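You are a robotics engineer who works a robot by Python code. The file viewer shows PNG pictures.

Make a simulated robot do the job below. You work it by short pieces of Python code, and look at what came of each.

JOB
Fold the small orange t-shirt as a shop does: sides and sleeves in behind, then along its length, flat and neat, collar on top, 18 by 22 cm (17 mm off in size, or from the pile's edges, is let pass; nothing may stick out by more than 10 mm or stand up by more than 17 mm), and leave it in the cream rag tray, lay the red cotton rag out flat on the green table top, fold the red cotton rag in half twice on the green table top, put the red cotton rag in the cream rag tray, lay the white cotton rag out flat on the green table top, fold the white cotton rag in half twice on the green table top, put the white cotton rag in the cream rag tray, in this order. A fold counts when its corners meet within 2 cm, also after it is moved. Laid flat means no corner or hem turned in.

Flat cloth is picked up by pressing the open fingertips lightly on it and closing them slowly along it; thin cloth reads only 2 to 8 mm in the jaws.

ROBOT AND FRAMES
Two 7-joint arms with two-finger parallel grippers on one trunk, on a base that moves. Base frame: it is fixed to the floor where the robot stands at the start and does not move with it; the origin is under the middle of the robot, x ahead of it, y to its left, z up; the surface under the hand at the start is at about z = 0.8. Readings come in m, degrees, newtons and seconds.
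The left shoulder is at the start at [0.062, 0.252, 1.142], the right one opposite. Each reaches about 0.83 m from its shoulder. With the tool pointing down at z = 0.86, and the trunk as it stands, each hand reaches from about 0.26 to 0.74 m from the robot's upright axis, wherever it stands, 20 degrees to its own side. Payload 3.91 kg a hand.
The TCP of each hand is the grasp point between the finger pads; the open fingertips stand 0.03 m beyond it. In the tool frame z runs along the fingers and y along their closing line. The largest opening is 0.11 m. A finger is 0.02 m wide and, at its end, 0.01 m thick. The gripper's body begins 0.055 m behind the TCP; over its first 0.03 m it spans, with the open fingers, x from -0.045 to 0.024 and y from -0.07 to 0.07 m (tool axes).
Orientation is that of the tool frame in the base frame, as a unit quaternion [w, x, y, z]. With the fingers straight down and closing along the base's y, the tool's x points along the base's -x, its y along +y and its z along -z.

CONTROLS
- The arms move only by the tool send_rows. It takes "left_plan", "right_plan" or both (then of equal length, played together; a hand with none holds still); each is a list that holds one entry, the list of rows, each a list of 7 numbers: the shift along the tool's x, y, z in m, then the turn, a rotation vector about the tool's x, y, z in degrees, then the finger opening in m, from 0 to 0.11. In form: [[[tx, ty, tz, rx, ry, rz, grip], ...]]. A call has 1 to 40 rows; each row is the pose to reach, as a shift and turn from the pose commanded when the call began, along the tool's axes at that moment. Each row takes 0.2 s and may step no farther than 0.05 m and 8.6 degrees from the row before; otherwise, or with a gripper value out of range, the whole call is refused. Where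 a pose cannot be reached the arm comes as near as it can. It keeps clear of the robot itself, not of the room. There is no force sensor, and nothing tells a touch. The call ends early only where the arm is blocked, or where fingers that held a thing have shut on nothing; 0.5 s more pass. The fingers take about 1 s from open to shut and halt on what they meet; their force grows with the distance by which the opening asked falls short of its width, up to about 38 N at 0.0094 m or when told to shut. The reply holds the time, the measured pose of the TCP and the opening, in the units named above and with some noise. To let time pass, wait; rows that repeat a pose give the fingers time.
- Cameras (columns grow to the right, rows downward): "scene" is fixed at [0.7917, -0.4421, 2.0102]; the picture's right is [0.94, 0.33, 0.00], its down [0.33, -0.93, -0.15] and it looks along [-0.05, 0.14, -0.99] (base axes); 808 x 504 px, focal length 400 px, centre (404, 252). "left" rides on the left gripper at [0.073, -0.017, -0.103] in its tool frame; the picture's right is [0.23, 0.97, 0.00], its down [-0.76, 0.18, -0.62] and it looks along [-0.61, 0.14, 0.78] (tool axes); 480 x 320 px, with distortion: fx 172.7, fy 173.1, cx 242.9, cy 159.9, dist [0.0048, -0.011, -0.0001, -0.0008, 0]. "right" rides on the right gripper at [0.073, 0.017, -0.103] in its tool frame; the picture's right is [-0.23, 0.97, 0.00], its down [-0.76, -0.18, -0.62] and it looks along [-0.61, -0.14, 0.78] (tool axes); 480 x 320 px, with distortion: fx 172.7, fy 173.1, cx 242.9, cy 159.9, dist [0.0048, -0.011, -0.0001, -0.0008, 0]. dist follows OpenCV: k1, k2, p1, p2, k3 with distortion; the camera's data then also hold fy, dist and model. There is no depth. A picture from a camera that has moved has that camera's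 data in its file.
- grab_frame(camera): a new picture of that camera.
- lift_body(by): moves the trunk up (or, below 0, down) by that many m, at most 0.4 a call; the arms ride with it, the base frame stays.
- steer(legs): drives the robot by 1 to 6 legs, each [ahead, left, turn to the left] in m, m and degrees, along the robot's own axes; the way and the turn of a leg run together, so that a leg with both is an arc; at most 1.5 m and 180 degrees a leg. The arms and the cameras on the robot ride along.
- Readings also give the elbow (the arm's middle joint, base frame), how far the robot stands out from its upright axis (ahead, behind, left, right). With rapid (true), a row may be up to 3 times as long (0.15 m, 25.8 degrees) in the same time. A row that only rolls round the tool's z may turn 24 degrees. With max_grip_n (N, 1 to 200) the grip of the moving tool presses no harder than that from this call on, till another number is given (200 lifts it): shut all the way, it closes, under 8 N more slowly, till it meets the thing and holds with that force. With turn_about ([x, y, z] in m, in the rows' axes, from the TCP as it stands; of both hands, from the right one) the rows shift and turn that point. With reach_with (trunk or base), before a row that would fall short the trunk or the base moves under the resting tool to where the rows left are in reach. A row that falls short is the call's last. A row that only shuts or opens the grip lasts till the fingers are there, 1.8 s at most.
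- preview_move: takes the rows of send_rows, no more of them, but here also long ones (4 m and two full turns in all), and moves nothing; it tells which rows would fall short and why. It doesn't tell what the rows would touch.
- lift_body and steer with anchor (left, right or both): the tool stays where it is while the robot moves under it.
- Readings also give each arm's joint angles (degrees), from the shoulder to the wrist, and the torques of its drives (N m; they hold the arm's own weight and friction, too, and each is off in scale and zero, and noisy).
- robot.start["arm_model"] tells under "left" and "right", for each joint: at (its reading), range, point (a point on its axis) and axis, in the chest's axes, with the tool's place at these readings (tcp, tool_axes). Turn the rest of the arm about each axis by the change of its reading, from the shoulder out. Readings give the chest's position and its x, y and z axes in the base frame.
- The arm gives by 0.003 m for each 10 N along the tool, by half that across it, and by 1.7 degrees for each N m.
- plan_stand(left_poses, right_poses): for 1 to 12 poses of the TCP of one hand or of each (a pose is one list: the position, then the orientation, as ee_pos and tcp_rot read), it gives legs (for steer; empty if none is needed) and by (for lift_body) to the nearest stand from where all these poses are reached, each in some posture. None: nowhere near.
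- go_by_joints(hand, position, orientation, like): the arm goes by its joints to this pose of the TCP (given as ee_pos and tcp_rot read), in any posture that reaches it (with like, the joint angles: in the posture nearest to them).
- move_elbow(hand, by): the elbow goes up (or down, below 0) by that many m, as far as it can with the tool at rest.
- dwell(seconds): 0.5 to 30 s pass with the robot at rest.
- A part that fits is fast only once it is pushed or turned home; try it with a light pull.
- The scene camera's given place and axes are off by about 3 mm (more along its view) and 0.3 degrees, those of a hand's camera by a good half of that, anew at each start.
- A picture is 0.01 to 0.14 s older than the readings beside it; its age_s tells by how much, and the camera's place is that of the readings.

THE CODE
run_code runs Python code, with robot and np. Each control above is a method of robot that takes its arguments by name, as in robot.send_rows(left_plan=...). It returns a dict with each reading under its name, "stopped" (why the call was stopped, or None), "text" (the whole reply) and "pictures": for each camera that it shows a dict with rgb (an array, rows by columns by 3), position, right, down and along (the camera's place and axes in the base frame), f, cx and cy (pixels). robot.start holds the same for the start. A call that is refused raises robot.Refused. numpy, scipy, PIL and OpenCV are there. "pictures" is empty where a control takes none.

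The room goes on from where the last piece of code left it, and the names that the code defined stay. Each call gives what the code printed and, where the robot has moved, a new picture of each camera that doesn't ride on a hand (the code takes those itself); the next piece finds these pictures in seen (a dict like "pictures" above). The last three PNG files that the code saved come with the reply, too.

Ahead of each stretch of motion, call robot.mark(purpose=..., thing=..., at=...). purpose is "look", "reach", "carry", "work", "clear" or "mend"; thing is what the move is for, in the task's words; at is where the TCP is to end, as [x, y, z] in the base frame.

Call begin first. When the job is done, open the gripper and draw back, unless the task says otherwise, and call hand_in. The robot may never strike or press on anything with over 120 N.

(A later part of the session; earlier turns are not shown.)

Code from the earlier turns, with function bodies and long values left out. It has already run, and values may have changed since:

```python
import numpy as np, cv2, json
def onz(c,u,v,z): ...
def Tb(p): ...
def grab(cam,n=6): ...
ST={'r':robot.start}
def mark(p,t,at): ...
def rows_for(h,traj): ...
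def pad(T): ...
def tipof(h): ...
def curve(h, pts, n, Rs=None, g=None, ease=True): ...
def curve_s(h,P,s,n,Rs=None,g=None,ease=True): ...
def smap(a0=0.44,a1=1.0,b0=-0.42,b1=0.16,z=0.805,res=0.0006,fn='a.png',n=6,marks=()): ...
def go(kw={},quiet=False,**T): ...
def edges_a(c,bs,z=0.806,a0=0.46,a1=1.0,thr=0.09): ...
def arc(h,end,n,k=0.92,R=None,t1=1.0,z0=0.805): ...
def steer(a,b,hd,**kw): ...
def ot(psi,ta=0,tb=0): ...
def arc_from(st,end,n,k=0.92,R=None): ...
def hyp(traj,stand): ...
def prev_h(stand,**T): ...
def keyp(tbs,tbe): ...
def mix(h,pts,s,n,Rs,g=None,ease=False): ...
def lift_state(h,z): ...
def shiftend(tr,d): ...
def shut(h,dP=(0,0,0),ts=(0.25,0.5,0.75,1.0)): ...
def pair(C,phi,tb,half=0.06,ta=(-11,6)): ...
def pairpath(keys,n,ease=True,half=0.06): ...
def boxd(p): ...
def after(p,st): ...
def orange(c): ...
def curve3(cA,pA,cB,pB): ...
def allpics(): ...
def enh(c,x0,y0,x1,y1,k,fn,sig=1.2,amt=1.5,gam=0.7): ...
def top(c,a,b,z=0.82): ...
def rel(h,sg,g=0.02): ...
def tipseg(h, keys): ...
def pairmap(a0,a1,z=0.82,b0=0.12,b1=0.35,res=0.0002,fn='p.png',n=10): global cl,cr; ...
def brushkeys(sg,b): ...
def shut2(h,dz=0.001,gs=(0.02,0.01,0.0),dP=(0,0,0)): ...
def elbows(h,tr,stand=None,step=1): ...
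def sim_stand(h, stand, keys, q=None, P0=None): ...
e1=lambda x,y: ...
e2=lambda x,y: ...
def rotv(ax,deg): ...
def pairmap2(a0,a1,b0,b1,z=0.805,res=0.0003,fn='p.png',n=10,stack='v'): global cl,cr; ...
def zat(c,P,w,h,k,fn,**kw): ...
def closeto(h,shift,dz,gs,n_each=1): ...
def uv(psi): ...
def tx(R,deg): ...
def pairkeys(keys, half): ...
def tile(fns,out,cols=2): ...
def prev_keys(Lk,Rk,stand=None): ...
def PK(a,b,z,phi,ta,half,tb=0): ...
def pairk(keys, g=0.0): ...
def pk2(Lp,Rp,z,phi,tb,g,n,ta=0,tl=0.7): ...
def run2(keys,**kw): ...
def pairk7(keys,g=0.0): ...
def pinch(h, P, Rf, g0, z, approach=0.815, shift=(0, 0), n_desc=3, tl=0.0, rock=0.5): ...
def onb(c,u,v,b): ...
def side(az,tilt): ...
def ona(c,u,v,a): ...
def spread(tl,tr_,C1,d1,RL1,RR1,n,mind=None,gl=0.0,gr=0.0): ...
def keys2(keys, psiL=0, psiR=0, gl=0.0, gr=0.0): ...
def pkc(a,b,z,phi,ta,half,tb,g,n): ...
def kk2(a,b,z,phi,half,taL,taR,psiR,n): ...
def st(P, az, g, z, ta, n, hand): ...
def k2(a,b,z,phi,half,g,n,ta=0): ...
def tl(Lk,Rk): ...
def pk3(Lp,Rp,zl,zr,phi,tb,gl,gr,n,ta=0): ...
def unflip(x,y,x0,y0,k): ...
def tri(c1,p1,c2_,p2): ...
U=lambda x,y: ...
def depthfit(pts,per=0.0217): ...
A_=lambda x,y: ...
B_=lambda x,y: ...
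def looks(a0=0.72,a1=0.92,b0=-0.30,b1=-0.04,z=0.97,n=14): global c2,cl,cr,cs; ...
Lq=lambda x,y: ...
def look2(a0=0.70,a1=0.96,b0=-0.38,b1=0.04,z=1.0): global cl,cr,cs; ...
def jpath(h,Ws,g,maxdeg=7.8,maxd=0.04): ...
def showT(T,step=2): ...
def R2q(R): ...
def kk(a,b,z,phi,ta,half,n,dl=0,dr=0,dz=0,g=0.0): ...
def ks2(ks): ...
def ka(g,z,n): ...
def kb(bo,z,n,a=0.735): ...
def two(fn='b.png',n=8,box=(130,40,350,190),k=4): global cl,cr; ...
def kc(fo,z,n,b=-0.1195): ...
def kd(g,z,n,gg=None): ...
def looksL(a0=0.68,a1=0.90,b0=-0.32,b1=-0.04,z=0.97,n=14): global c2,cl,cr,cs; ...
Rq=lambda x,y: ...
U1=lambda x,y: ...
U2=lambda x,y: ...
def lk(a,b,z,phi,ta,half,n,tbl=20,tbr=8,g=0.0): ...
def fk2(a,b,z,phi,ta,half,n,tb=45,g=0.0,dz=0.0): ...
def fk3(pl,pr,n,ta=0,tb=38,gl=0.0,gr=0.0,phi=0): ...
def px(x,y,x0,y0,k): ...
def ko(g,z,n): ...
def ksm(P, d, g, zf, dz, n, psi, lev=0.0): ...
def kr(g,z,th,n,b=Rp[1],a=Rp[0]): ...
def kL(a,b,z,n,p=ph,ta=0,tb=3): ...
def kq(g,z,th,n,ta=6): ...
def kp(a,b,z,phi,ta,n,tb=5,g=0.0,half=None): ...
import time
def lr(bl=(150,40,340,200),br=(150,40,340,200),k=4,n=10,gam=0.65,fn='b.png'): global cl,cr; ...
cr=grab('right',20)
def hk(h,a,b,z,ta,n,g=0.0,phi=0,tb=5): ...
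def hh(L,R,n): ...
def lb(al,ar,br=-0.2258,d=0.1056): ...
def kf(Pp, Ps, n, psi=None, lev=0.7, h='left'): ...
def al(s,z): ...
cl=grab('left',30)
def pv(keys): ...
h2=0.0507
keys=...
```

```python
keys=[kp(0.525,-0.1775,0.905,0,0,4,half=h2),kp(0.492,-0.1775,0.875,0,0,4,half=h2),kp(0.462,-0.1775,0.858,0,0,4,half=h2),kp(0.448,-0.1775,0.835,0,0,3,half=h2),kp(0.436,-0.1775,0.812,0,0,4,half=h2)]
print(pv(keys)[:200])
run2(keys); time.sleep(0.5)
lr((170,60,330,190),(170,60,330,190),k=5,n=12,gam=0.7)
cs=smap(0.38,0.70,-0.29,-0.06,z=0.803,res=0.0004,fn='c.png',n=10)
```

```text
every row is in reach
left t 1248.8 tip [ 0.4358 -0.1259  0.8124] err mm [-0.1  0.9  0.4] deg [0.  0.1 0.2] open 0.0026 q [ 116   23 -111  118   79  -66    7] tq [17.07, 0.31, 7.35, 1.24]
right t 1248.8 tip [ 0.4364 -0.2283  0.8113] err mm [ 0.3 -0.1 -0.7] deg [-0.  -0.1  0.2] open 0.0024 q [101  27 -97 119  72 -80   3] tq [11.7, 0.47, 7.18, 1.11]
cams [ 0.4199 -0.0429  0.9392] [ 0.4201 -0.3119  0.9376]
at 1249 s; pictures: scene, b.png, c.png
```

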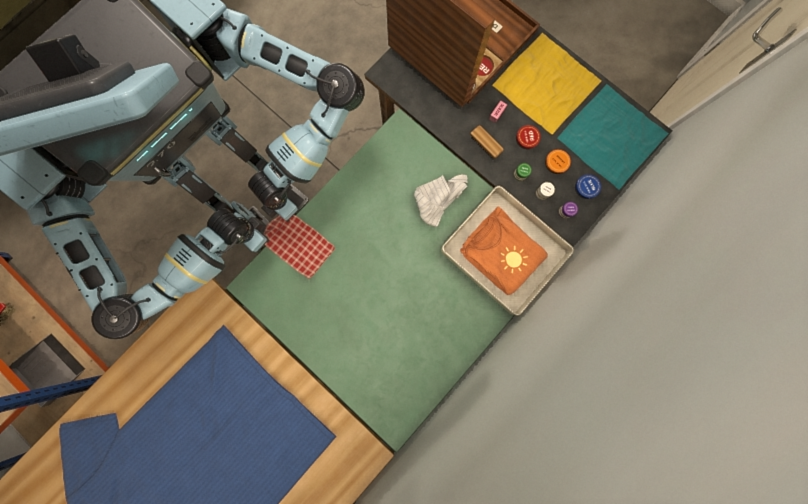

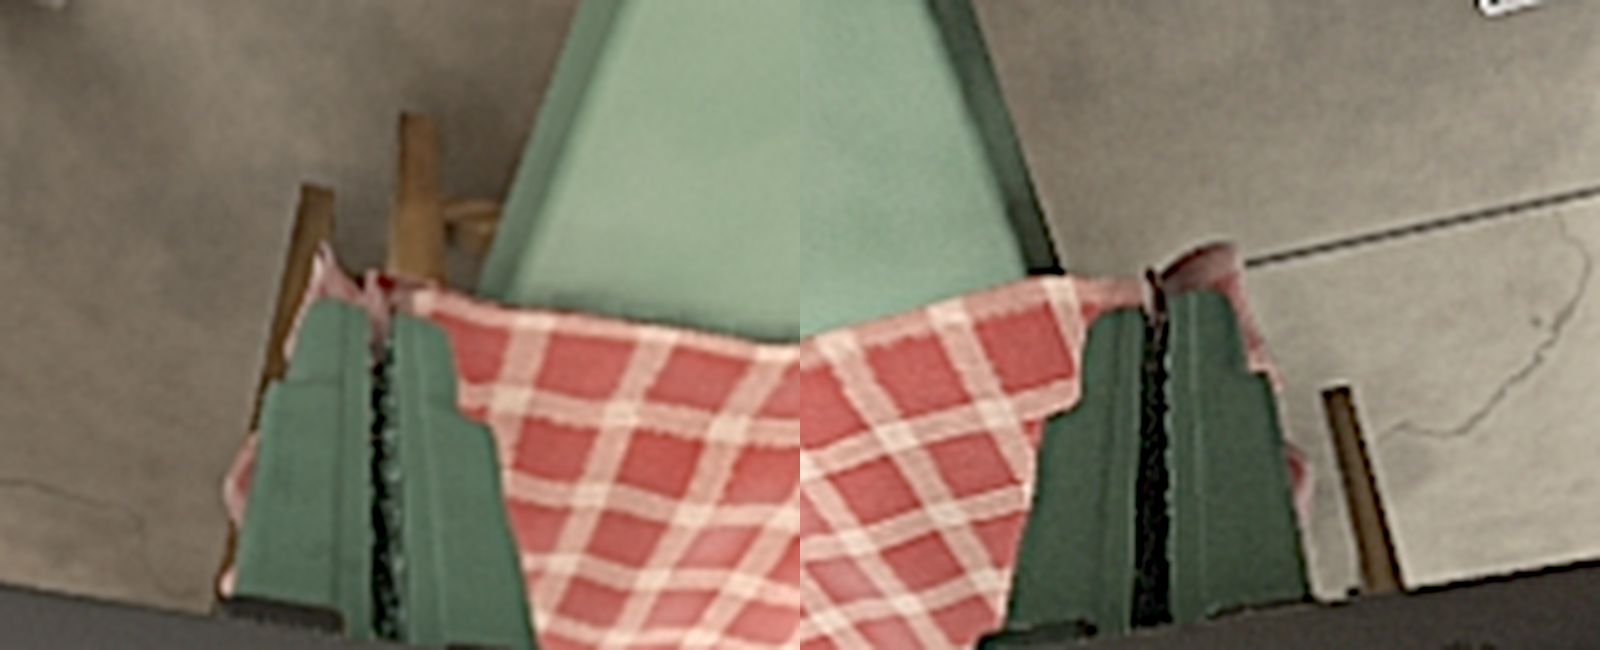

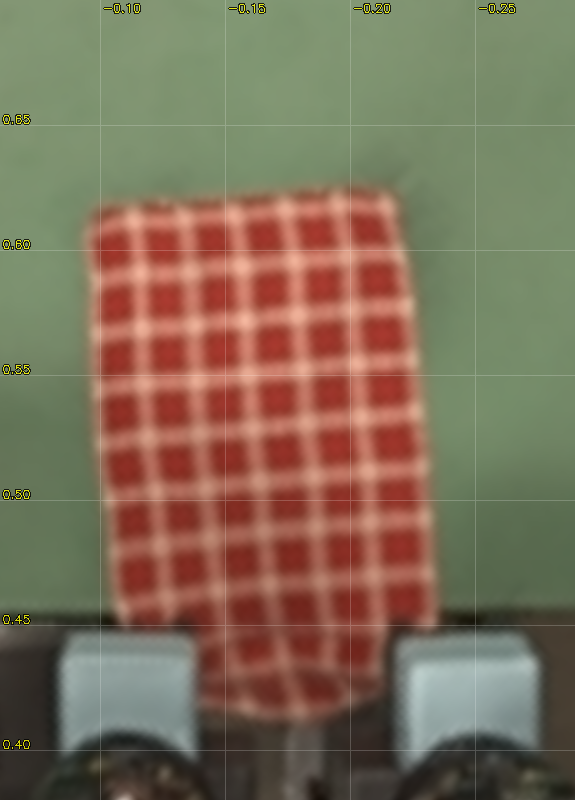

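```python
for c,pts in [(cl,[(620,10),(515,280)]),(cr,[(935-800,10),(1025-800,262)])]:
    print([Tb(onz(c,*px(*p,170,60,5),0.801)).round(4) for p in pts])
pairmap2(0.39,0.66,-0.27,-0.08,z=0.803,res=0.0004,stack='h')
```

```text
[array([ 0.4581, -0.0682,  0.801 ]), array([ 0.4582, -0.1118,  0.801 ])]
[array([ 0.4569, -0.2862,  0.801 ]), array([ 0.4574, -0.2466,  0.801 ])]
cams [ 0.4199 -0.0429  0.9392] [ 0.4201 -0.3119  0.9376]
at 1249 s; pictures: p.png
```

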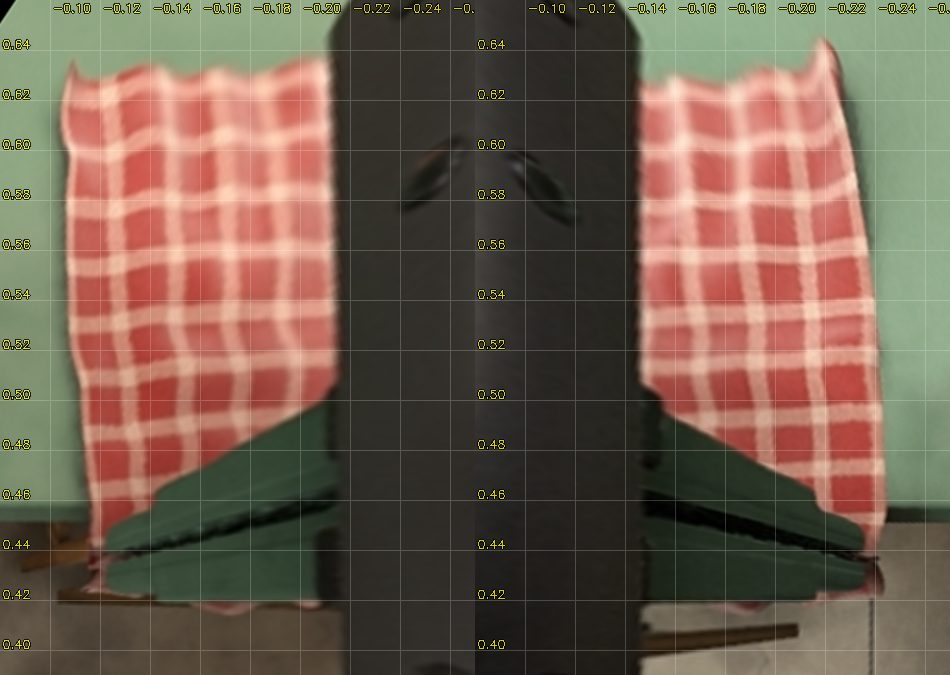

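```python
keys=[kp(0.440,-0.1775,0.8075,0,0,2,half=h2),kp(0.47,-0.1775,0.807,0,0,5,half=h2),kp(0.500,-0.1775,0.807,0,0,5,half=h2)]
run2(keys); time.sleep(0.4)
lr((160,70,300,190),(200,70,340,190),k=6,n=16,gam=0.8)
cs=smap(0.42,0.72,-0.29,-0.06,z=0.803,res=0.0004,fn='c.png',n=10)
```

```text
left t 1251.9 tip [ 0.4994 -0.1268  0.8087] err mm [-0.6 -0.1  1.7] deg [ 0.2 -0.   0.1] open 0.0026 q [ 115   22 -110  106   85  -66   -5] tq [17.54, 1.17, 6.48, 0.96]
right t 1251.9 tip [ 0.5001 -0.2276  0.8073] err mm [0.1 0.6 0.3] deg [ 0.1 -0.   0.2] open 0.0024 q [102  26 -95 107  76 -78  -8] tq [12.88, 0.73, 6.83, 0.86]
cams [ 0.4837 -0.0435  0.9356] [ 0.4843 -0.3117  0.9333]
at 1252 s; pictures: scene, b.png, c.png
```

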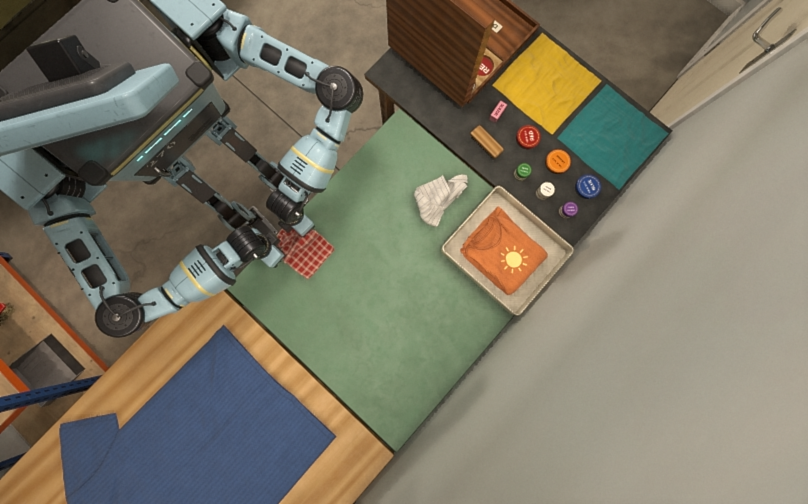

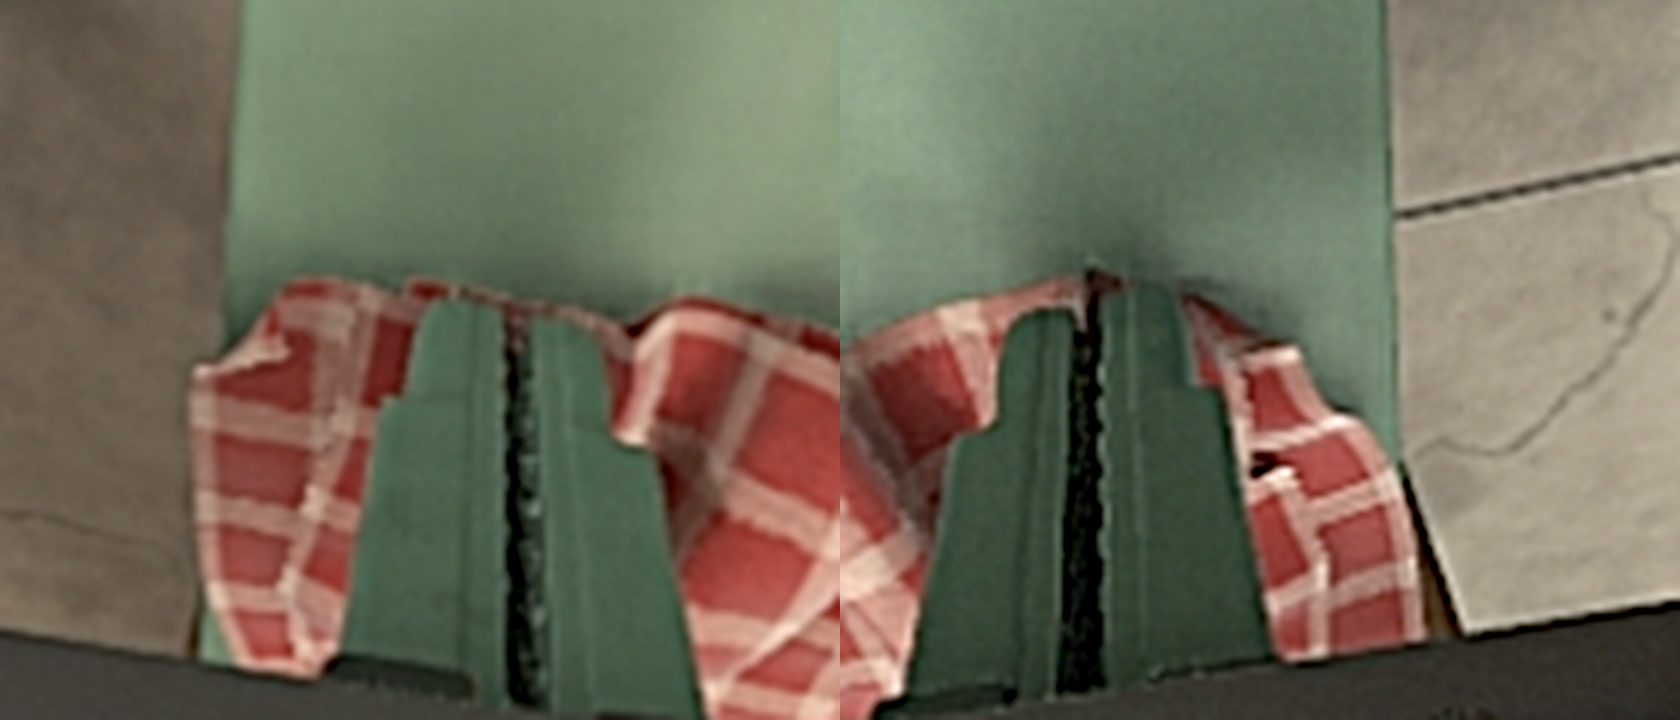

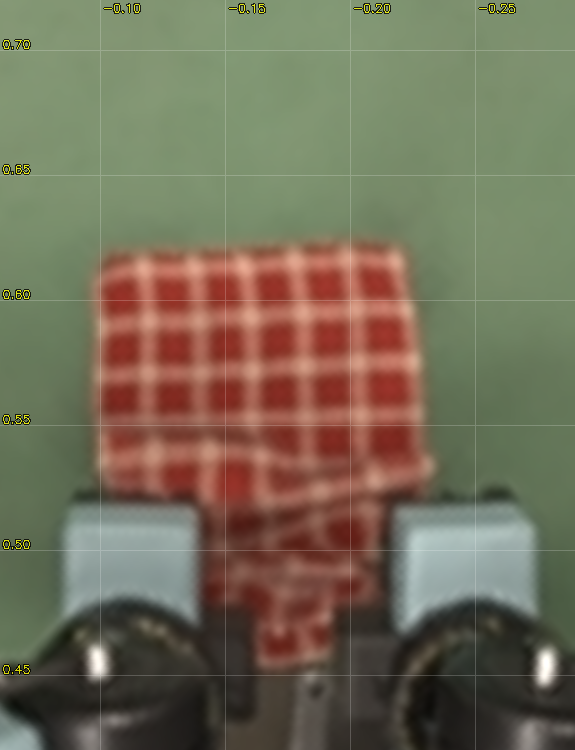

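```python
cl=grab('left',30); cr=grab('right',30)
enh(cl,185,105,265,160,14,'a.png',sig=0.9,amt=1.8,gam=0.95); enh(cr,230,105,305,170,14,'b.png',sig=0.9,amt=1.6,gam=0.8)
pairmap2(0.43,0.57,-0.26,-0.09,z=0.805,res=0.00028,stack='h')
```

```text
cams [ 0.4837 -0.0435  0.9356] [ 0.4843 -0.3117  0.9333]
at 1252 s; pictures: a.png, b.png, p.png
```

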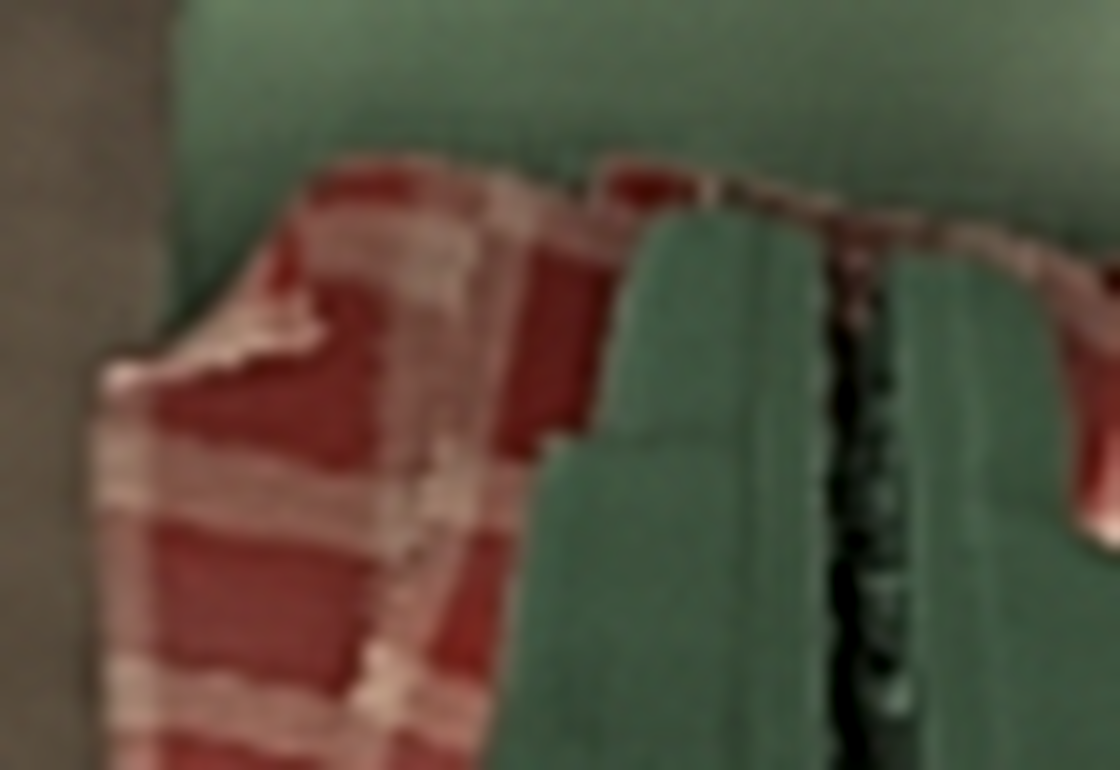

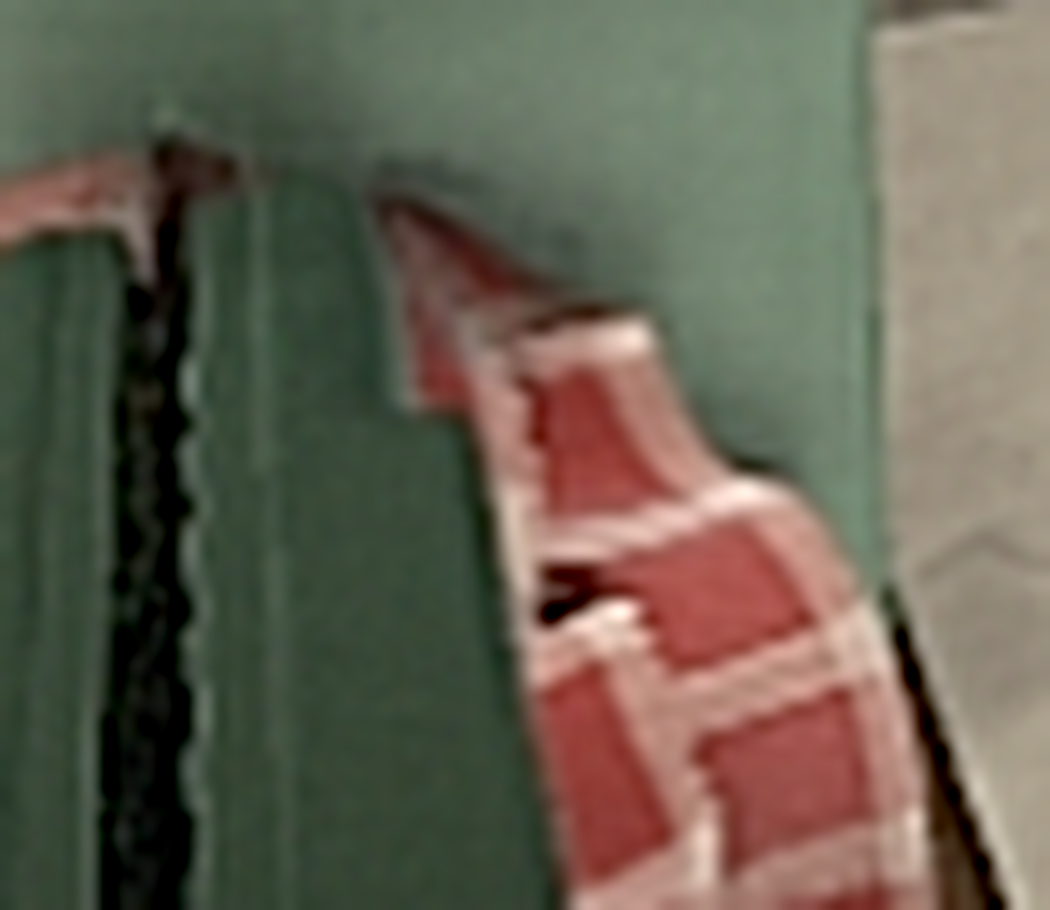

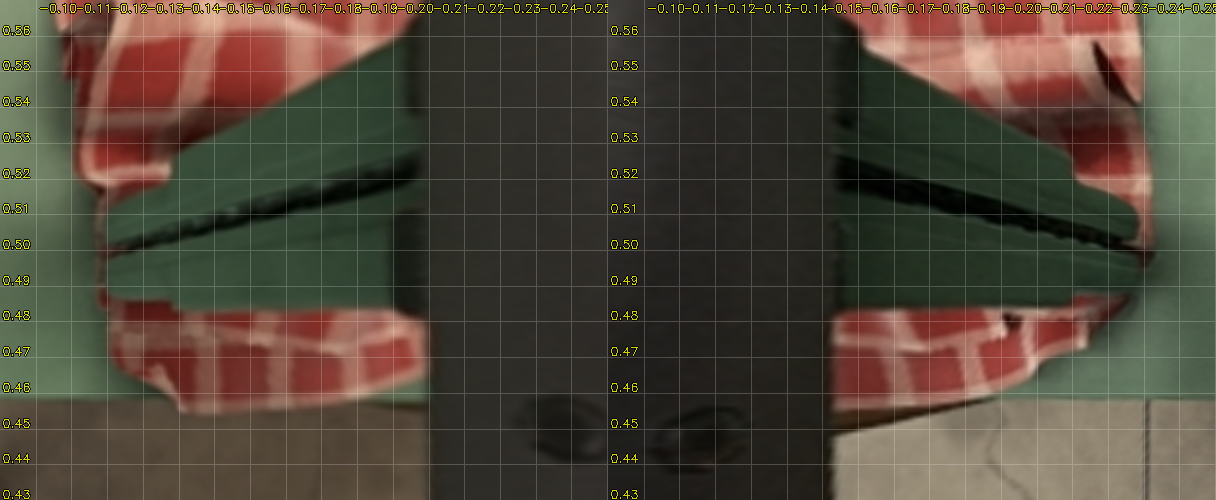

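```python
def pay(g,zl,zr,n):
    return (kf((0.5013,-0.1268,zl[0]),(0.5013-g,-0.1268,zl[1]),n,h='left'),kf((0.5013,-0.2282,zr[0]),(0.5013-g,-0.2282,zr[1]),n,psi=90,h='right'))
def tbk(k,h,tb):
    c,R,g,n=k; return (c+np.array([0,0,0.01*np.sin(np.radians(tb))*0.5]),rotv(np.array([1.,0,0]),-tb if h=='left' else tb)@R,g,n)
keys=[pay(0.004,(0.8045,0.8045),(0.803,0.803),2),pay(0.014,(0.8045,0.8045),(0.8025,0.8028),4),pay(0.027,(0.8045,0.8032),(0.8025,0.803),4)]
keys=[(tbk(l,'left',2),tbk(r,'right',2)) for l,r in keys]
for l,r in keys: print(l[0].round(4),l[1][:,2].round(3),l[1][:,0].round(2),r[0].round(4),r[1][:,2].round(3),r[1][:,0].round(2))
print(pv(keys)[:300])
```

```text
[ 0.4993 -0.1268  0.8047] [-0.012 -0.035 -0.999] [-0.    1.   -0.03] [ 0.4993 -0.2282  0.8032] [ 0.     0.035 -0.999] [-0.   -1.   -0.03]
[ 0.4943 -0.1268  0.8047] [-0.012 -0.035 -0.999] [-0.    1.   -0.03] [ 0.4943 -0.2282  0.8029] [-0.012  0.035 -0.999] [-0.   -1.   -0.03]
[ 0.4878 -0.1268  0.8042] [ 0.023 -0.035 -0.999] [-0.    1.   -0.03] [ 0.4878 -0.2282  0.803 ] [-0.014  0.035 -0.999] [-0.   -1.   -0.03]
every row is in reach
at 1252 s; pictures: scene
```

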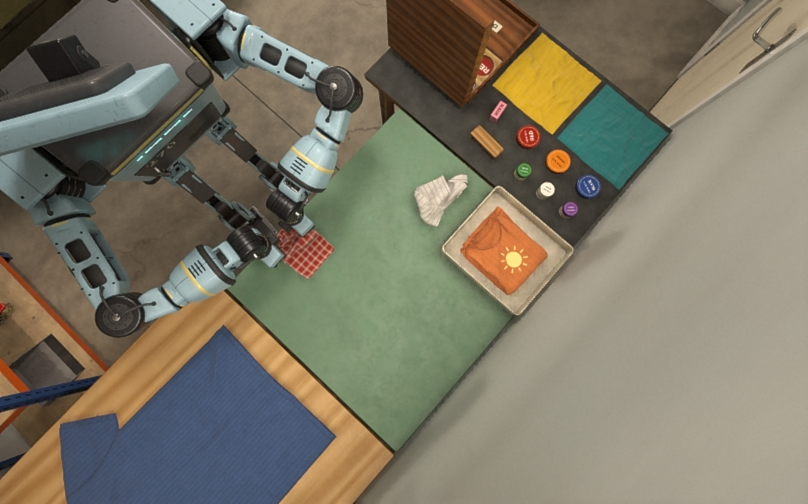

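```python
run2(keys); time.sleep(0.3)
cl=grab('left',24); cr=grab('right',24)
enh(cl,175,100,275,165,11,'a.png',sig=0.9,amt=1.8,gam=0.9); enh(cr,215,100,315,175,11,'b.png',sig=0.9,amt=1.6,gam=0.8)
pairmap2(0.42,0.56,-0.26,-0.09,z=0.805,res=0.00028,stack='h')
```

```text
left t 1254.5 tip [ 0.4888 -0.1268  0.8063] err mm [1.2 0.  2.1] deg [-0.   0.3  0.2] open 0.0269 q [ 116   20 -111  108   82  -68    0] tq [16.26, 0.25, 5.78, 1.42]
right t 1254.5 tip [ 0.4903 -0.2278  0.8058] err mm [2.2 0.4 2.8] deg [-0.1 -0.5  0.1] open 0.0269 q [103  24 -96 107  76 -81  -6] tq [10.76, 0.23, 5.07, 0.81]
cams [ 0.4687 -0.0502  0.9365] [ 0.4748 -0.3047  0.9362]
at 1254 s; pictures: scene, a.png, b.png, p.png
```

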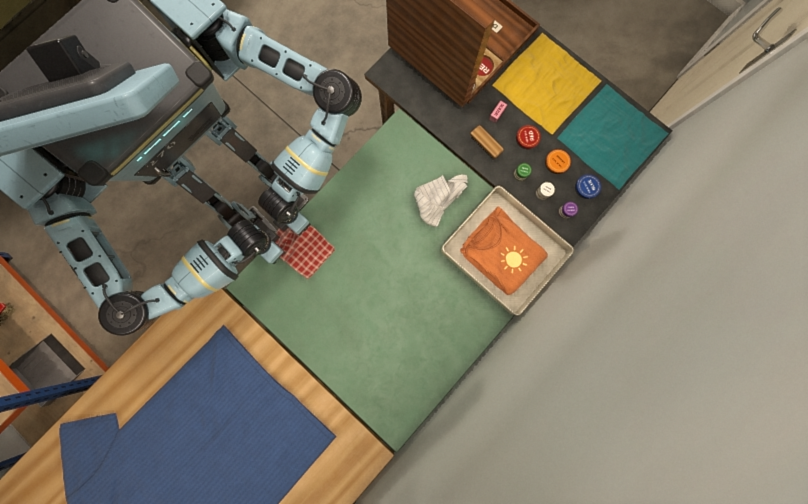

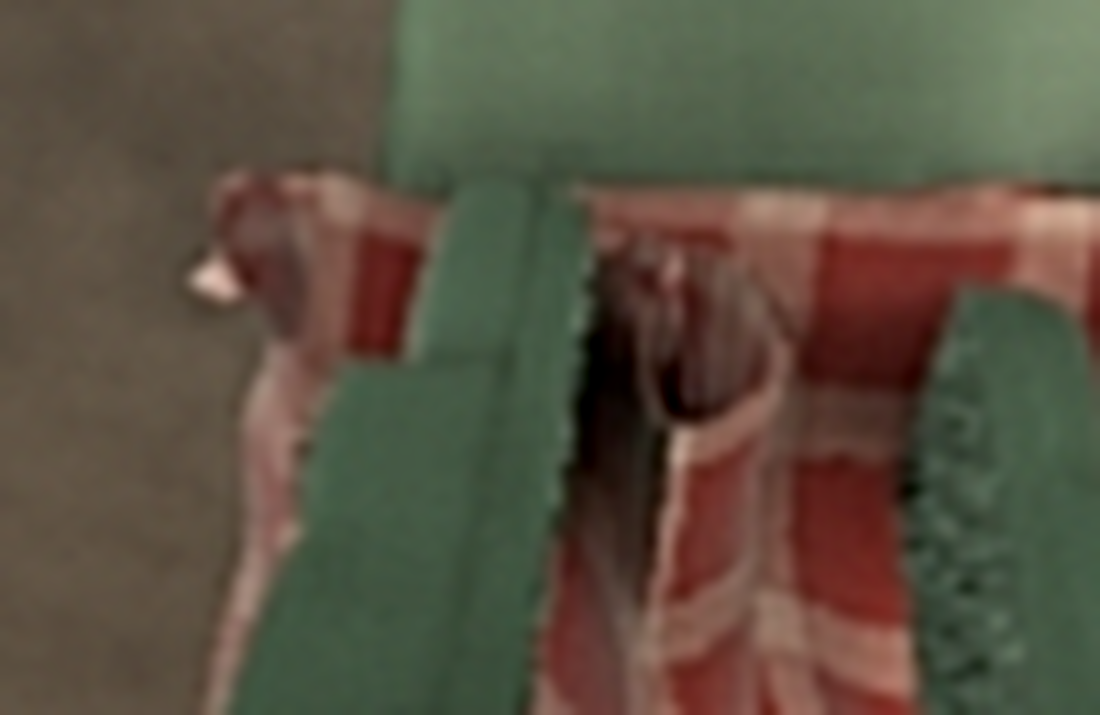

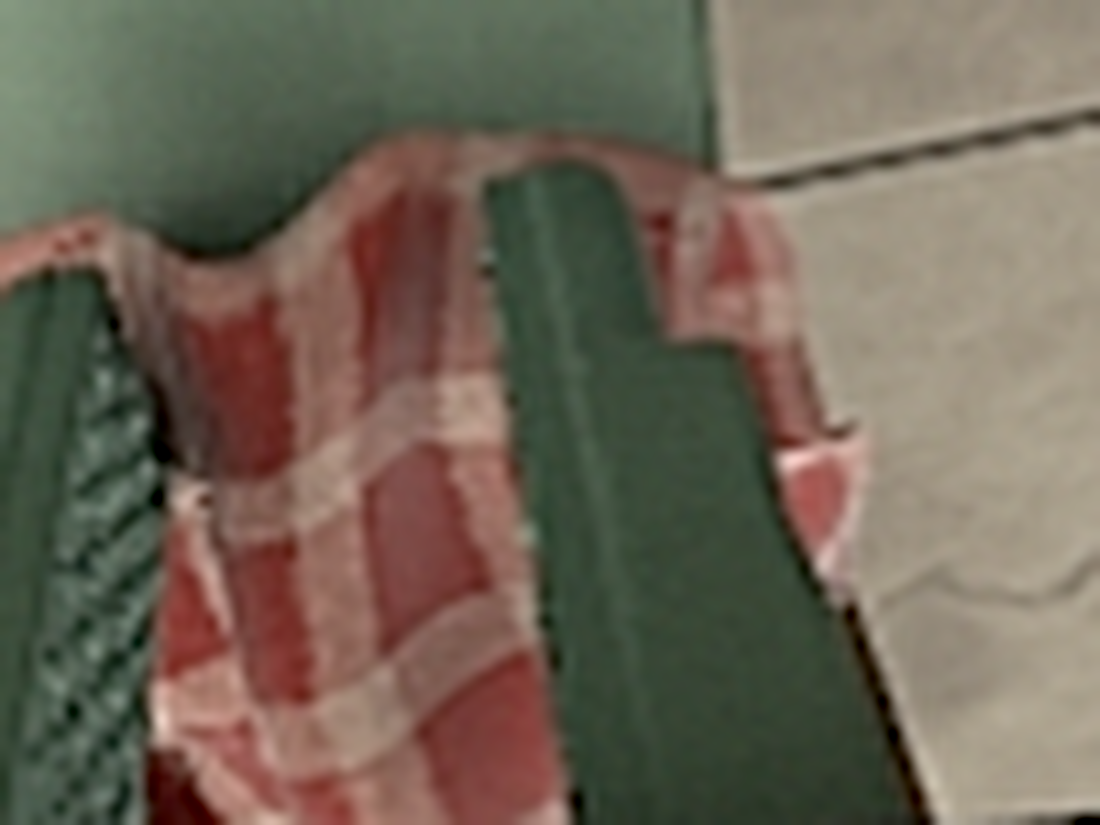

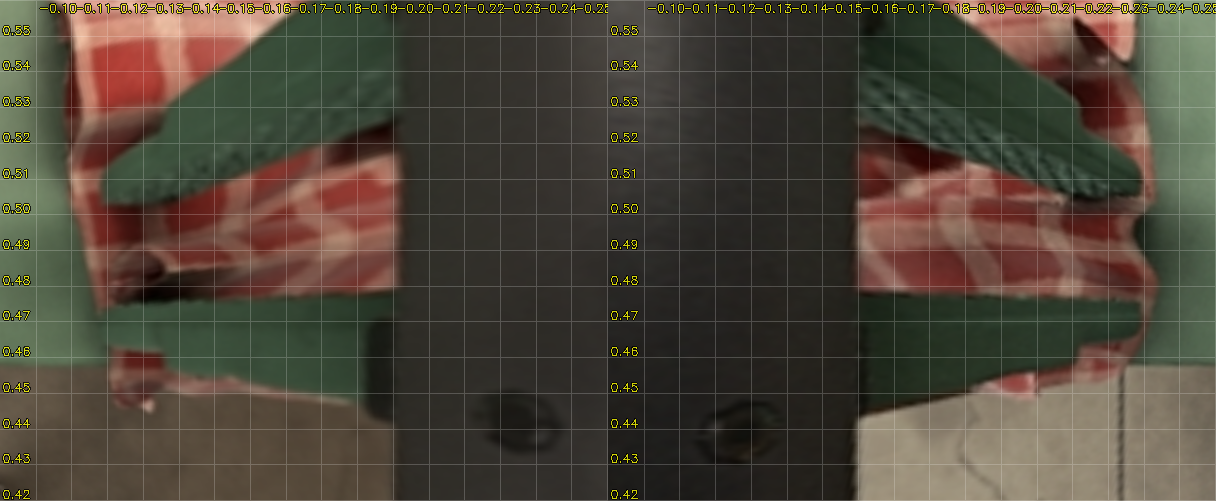

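```python
def pay2(l,r,n):
    return (tbk(kf((l[0],-0.1268,l[2]),(l[1],-0.1268,l[3]),n,h='left'),'left',2),tbk(kf((r[0],-0.2282,r[2]),(r[1],-0.2282,r[3]),n,psi=90,h='right'),'right',2))
keys=[pay2((0.513,0.4755,0.8025,0.8032),(0.5015,0.471,0.8025,0.8032),4),pay2((0.526,0.474,0.802,0.8034),(0.5015,0.467,0.8025,0.8034),4),pay2((0.532,0.465,0.8018,0.8036),(0.5015,0.464,0.8025,0.8036),4)]
print(pv(keys)[:100])
run2(keys); time.sleep(0.3)
cl=grab('left',24); cr=grab('right',24)
enh(cl,160,90,320,175,7,'a.png',sig=0.9,amt=1.8,gam=0.9); enh(cr,215,100,315,175,9,'b.png',sig=0.9,amt=1.6,gam=0.8)
cs=smap(0.40,0.68,-0.29,-0.06,z=0.803,res=0.0004,fn='c.png',n=10)
```

```text
every row is in reach
left t 1261.7 tip [ 0.4992 -0.1263  0.8057] err mm [0.5 0.5 2.7] deg [ 0.  -0.5 -0.1] open 0.0665 q [ 115   20 -110  104   86  -68   -6] tq [16.14, 1.57, 6.22, 0.26]
right t 1261.7 tip [ 0.4846 -0.2275  0.8061] err mm [1.5 0.7 2.8] deg [-0.  -0.6 -0. ] open 0.0362 q [103  24 -96 108  76 -81  -5] tq [11.13, -0.31, 5.39, 1.05]
at 1262 s; pictures: scene, a.png, b.png, c.png
```

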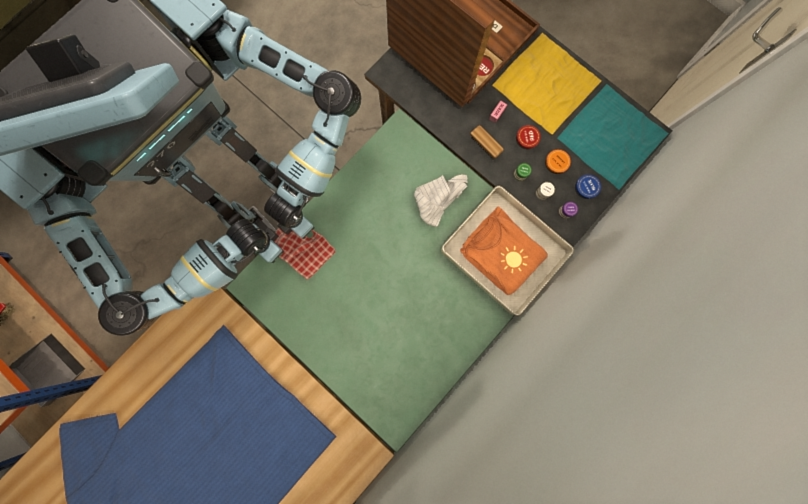

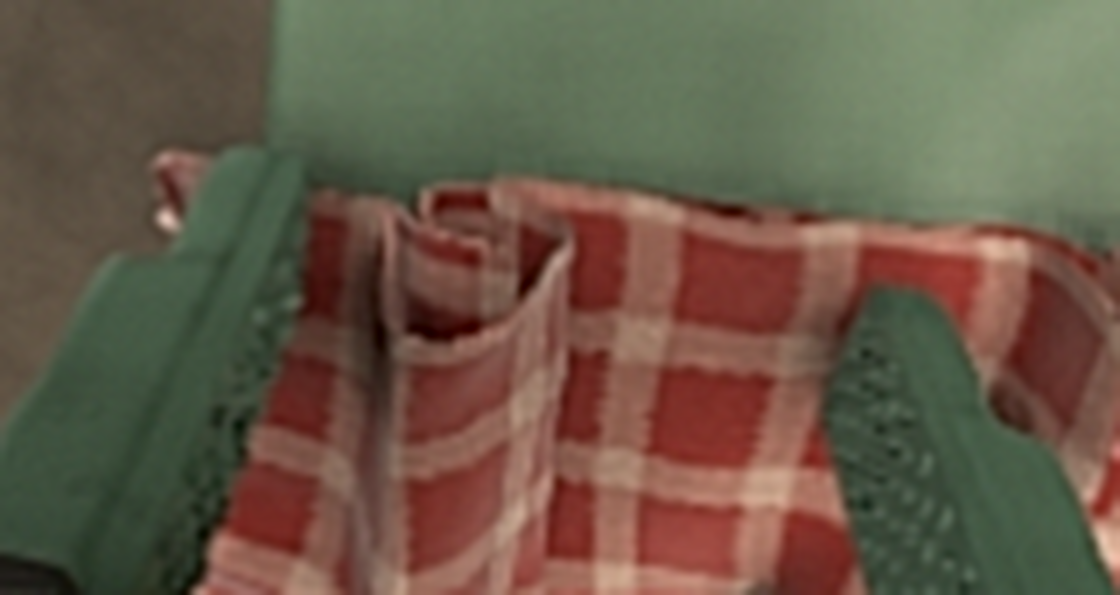

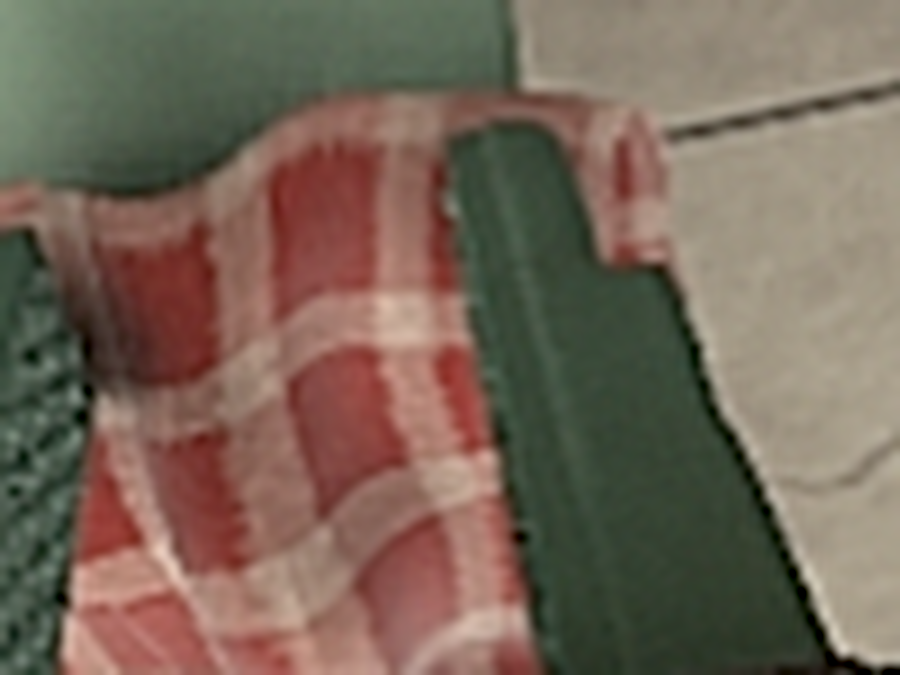

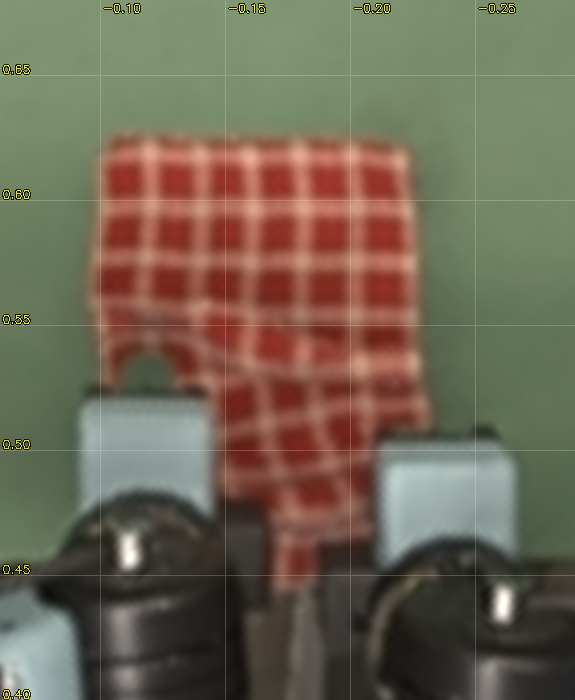

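```python
def pinouter(a,b,z,t,g,n,h='left',tb=2):
    # lowest (near) edge of the robot-side finger at (a,z); hand pitched by t degrees
    r=np.radians(t); s=g/2+0.01
    return hk(h,a+s*np.cos(r),b,z+s*np.sin(r),t,n,g=g,tb=tb)
Lk=[pinouter(0.460,-0.1268,0.8036,8,0.066,3),pinouter(0.463,-0.1268,0.8036,20,0.066,4)]
Rk=[hk('right',0.485,-0.228,0.83,0,3,g=0.036,tb=4),hk('right',0.55,-0.225,0.845,-4,4,g=0.02,tb=6),hk('right',0.602,-0.19,0.835,-8,4,g=0.006,tb=3),hk('right',0.603,-0.172,0.812,-8,3,g=0.006,tb=0),hk('right',0.603,-0.172,0.8035,-6,3,g=0.006,tb=0),
    hk('right',0.655,-0.172,0.8028,-2,8,g=0.006,tb=0)]
L=tipseg('left',Lk); R=tipseg('right',Rk); T,_=pad(dict(left=L,right=R))
t=robot.preview_move(left_plan=[rows_for('left',T['left'])],right_plan=[rows_for('right',T['right'])])['text']; print(t[:400])
if 'every row' in t:
    mark('work','red cotton rag: draw the strip flat',(0.655,-0.172,0.833))
    go(left=L,right=R); time.sleep(0.3)
    cl=grab('left',20); enh(cl,150,70,350,190,6,'a.png',sig=0.9,amt=1.6,gam=0.85)
    cs=smap(0.40,0.72,-0.29,-0.06,z=0.803,res=0.0004,fn='c.png',n=10)
```

```text
every row is in reach
left t 1267.1 tip [ 0.503  -0.1262  0.8185] err mm [-0.4  0.6  0.2] deg [-0.1  0.1  0. ] open 0.0667 q [ 118   20 -115  118   60  -70   18] tq [16.89, 1.38, 6.79, 1.27]
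right t 1267.1 tip [ 0.6547 -0.1715  0.8046] err mm [-0.3  0.4  1.8] deg [ 0.2 -0.1  0.1] open 0.006 q [104  -1 -94  50  85 -81 -39] tq [16.06, -1.15, 5.0, -0.48]
at 1267 s; pictures: scene, a.png, c.png
```

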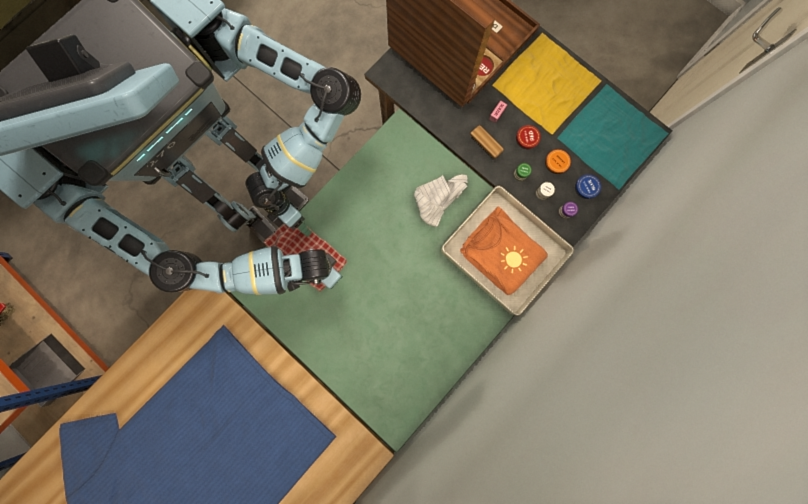

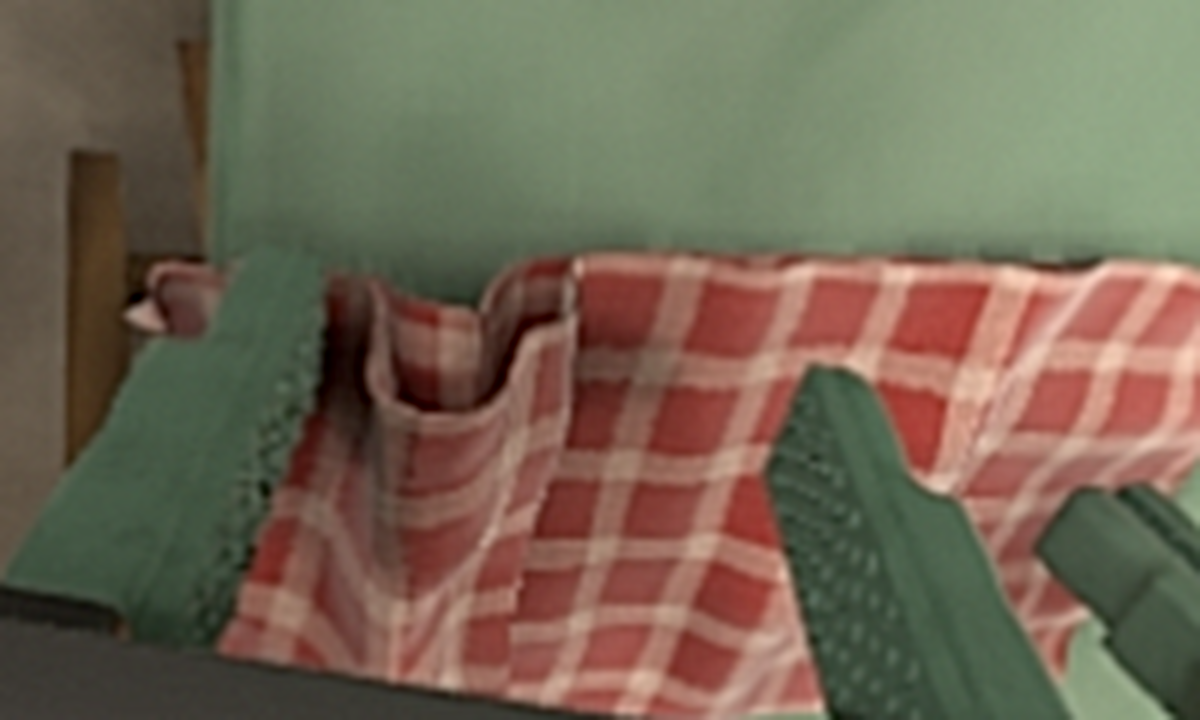

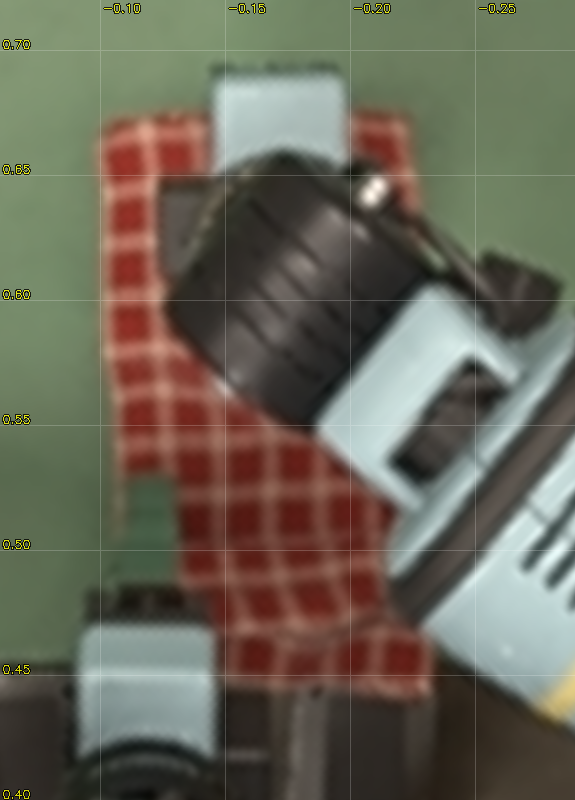

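```python
Lk=[pinouter(0.463,-0.1268,0.801,20,0.066,2)]
Rk=[hk('right',0.655,-0.172,0.8028,-2,2,g=0.006,tb=0),hk('right',0.682,-0.172,0.8028,2,6,g=0.006,tb=0)]
go(left=tipseg('left',Lk),right=tipseg('right',Rk)); time.sleep(0.3)
cl=grab('left',20); enh(cl,160,95,290,175,9,'a.png',sig=0.9,amt=1.6,gam=0.85)
cs=smap(0.40,0.73,-0.29,-0.06,z=0.803,res=0.0004,fn='c.png',n=10)
```

```text
left t 1269.1 tip [ 0.5029 -0.1262  0.8182] err mm [-0.4  0.6  2.5] deg [-0.   0.2  0. ] open 0.0665 q [ 118   20 -115  118   60  -70   17] tq [15.41, 0.84, 5.91, 0.95]
right t 1269.1 tip [ 0.6819 -0.1712  0.8042] err mm [-0.1  0.8  1.4] deg [-0.   0.1 -0.2] open 0.006 q [104  -4 -94  43  83 -79 -42] tq [16.17, -0.71, 4.48, 0.0]
at 1269 s; pictures: scene, a.png, c.png
```

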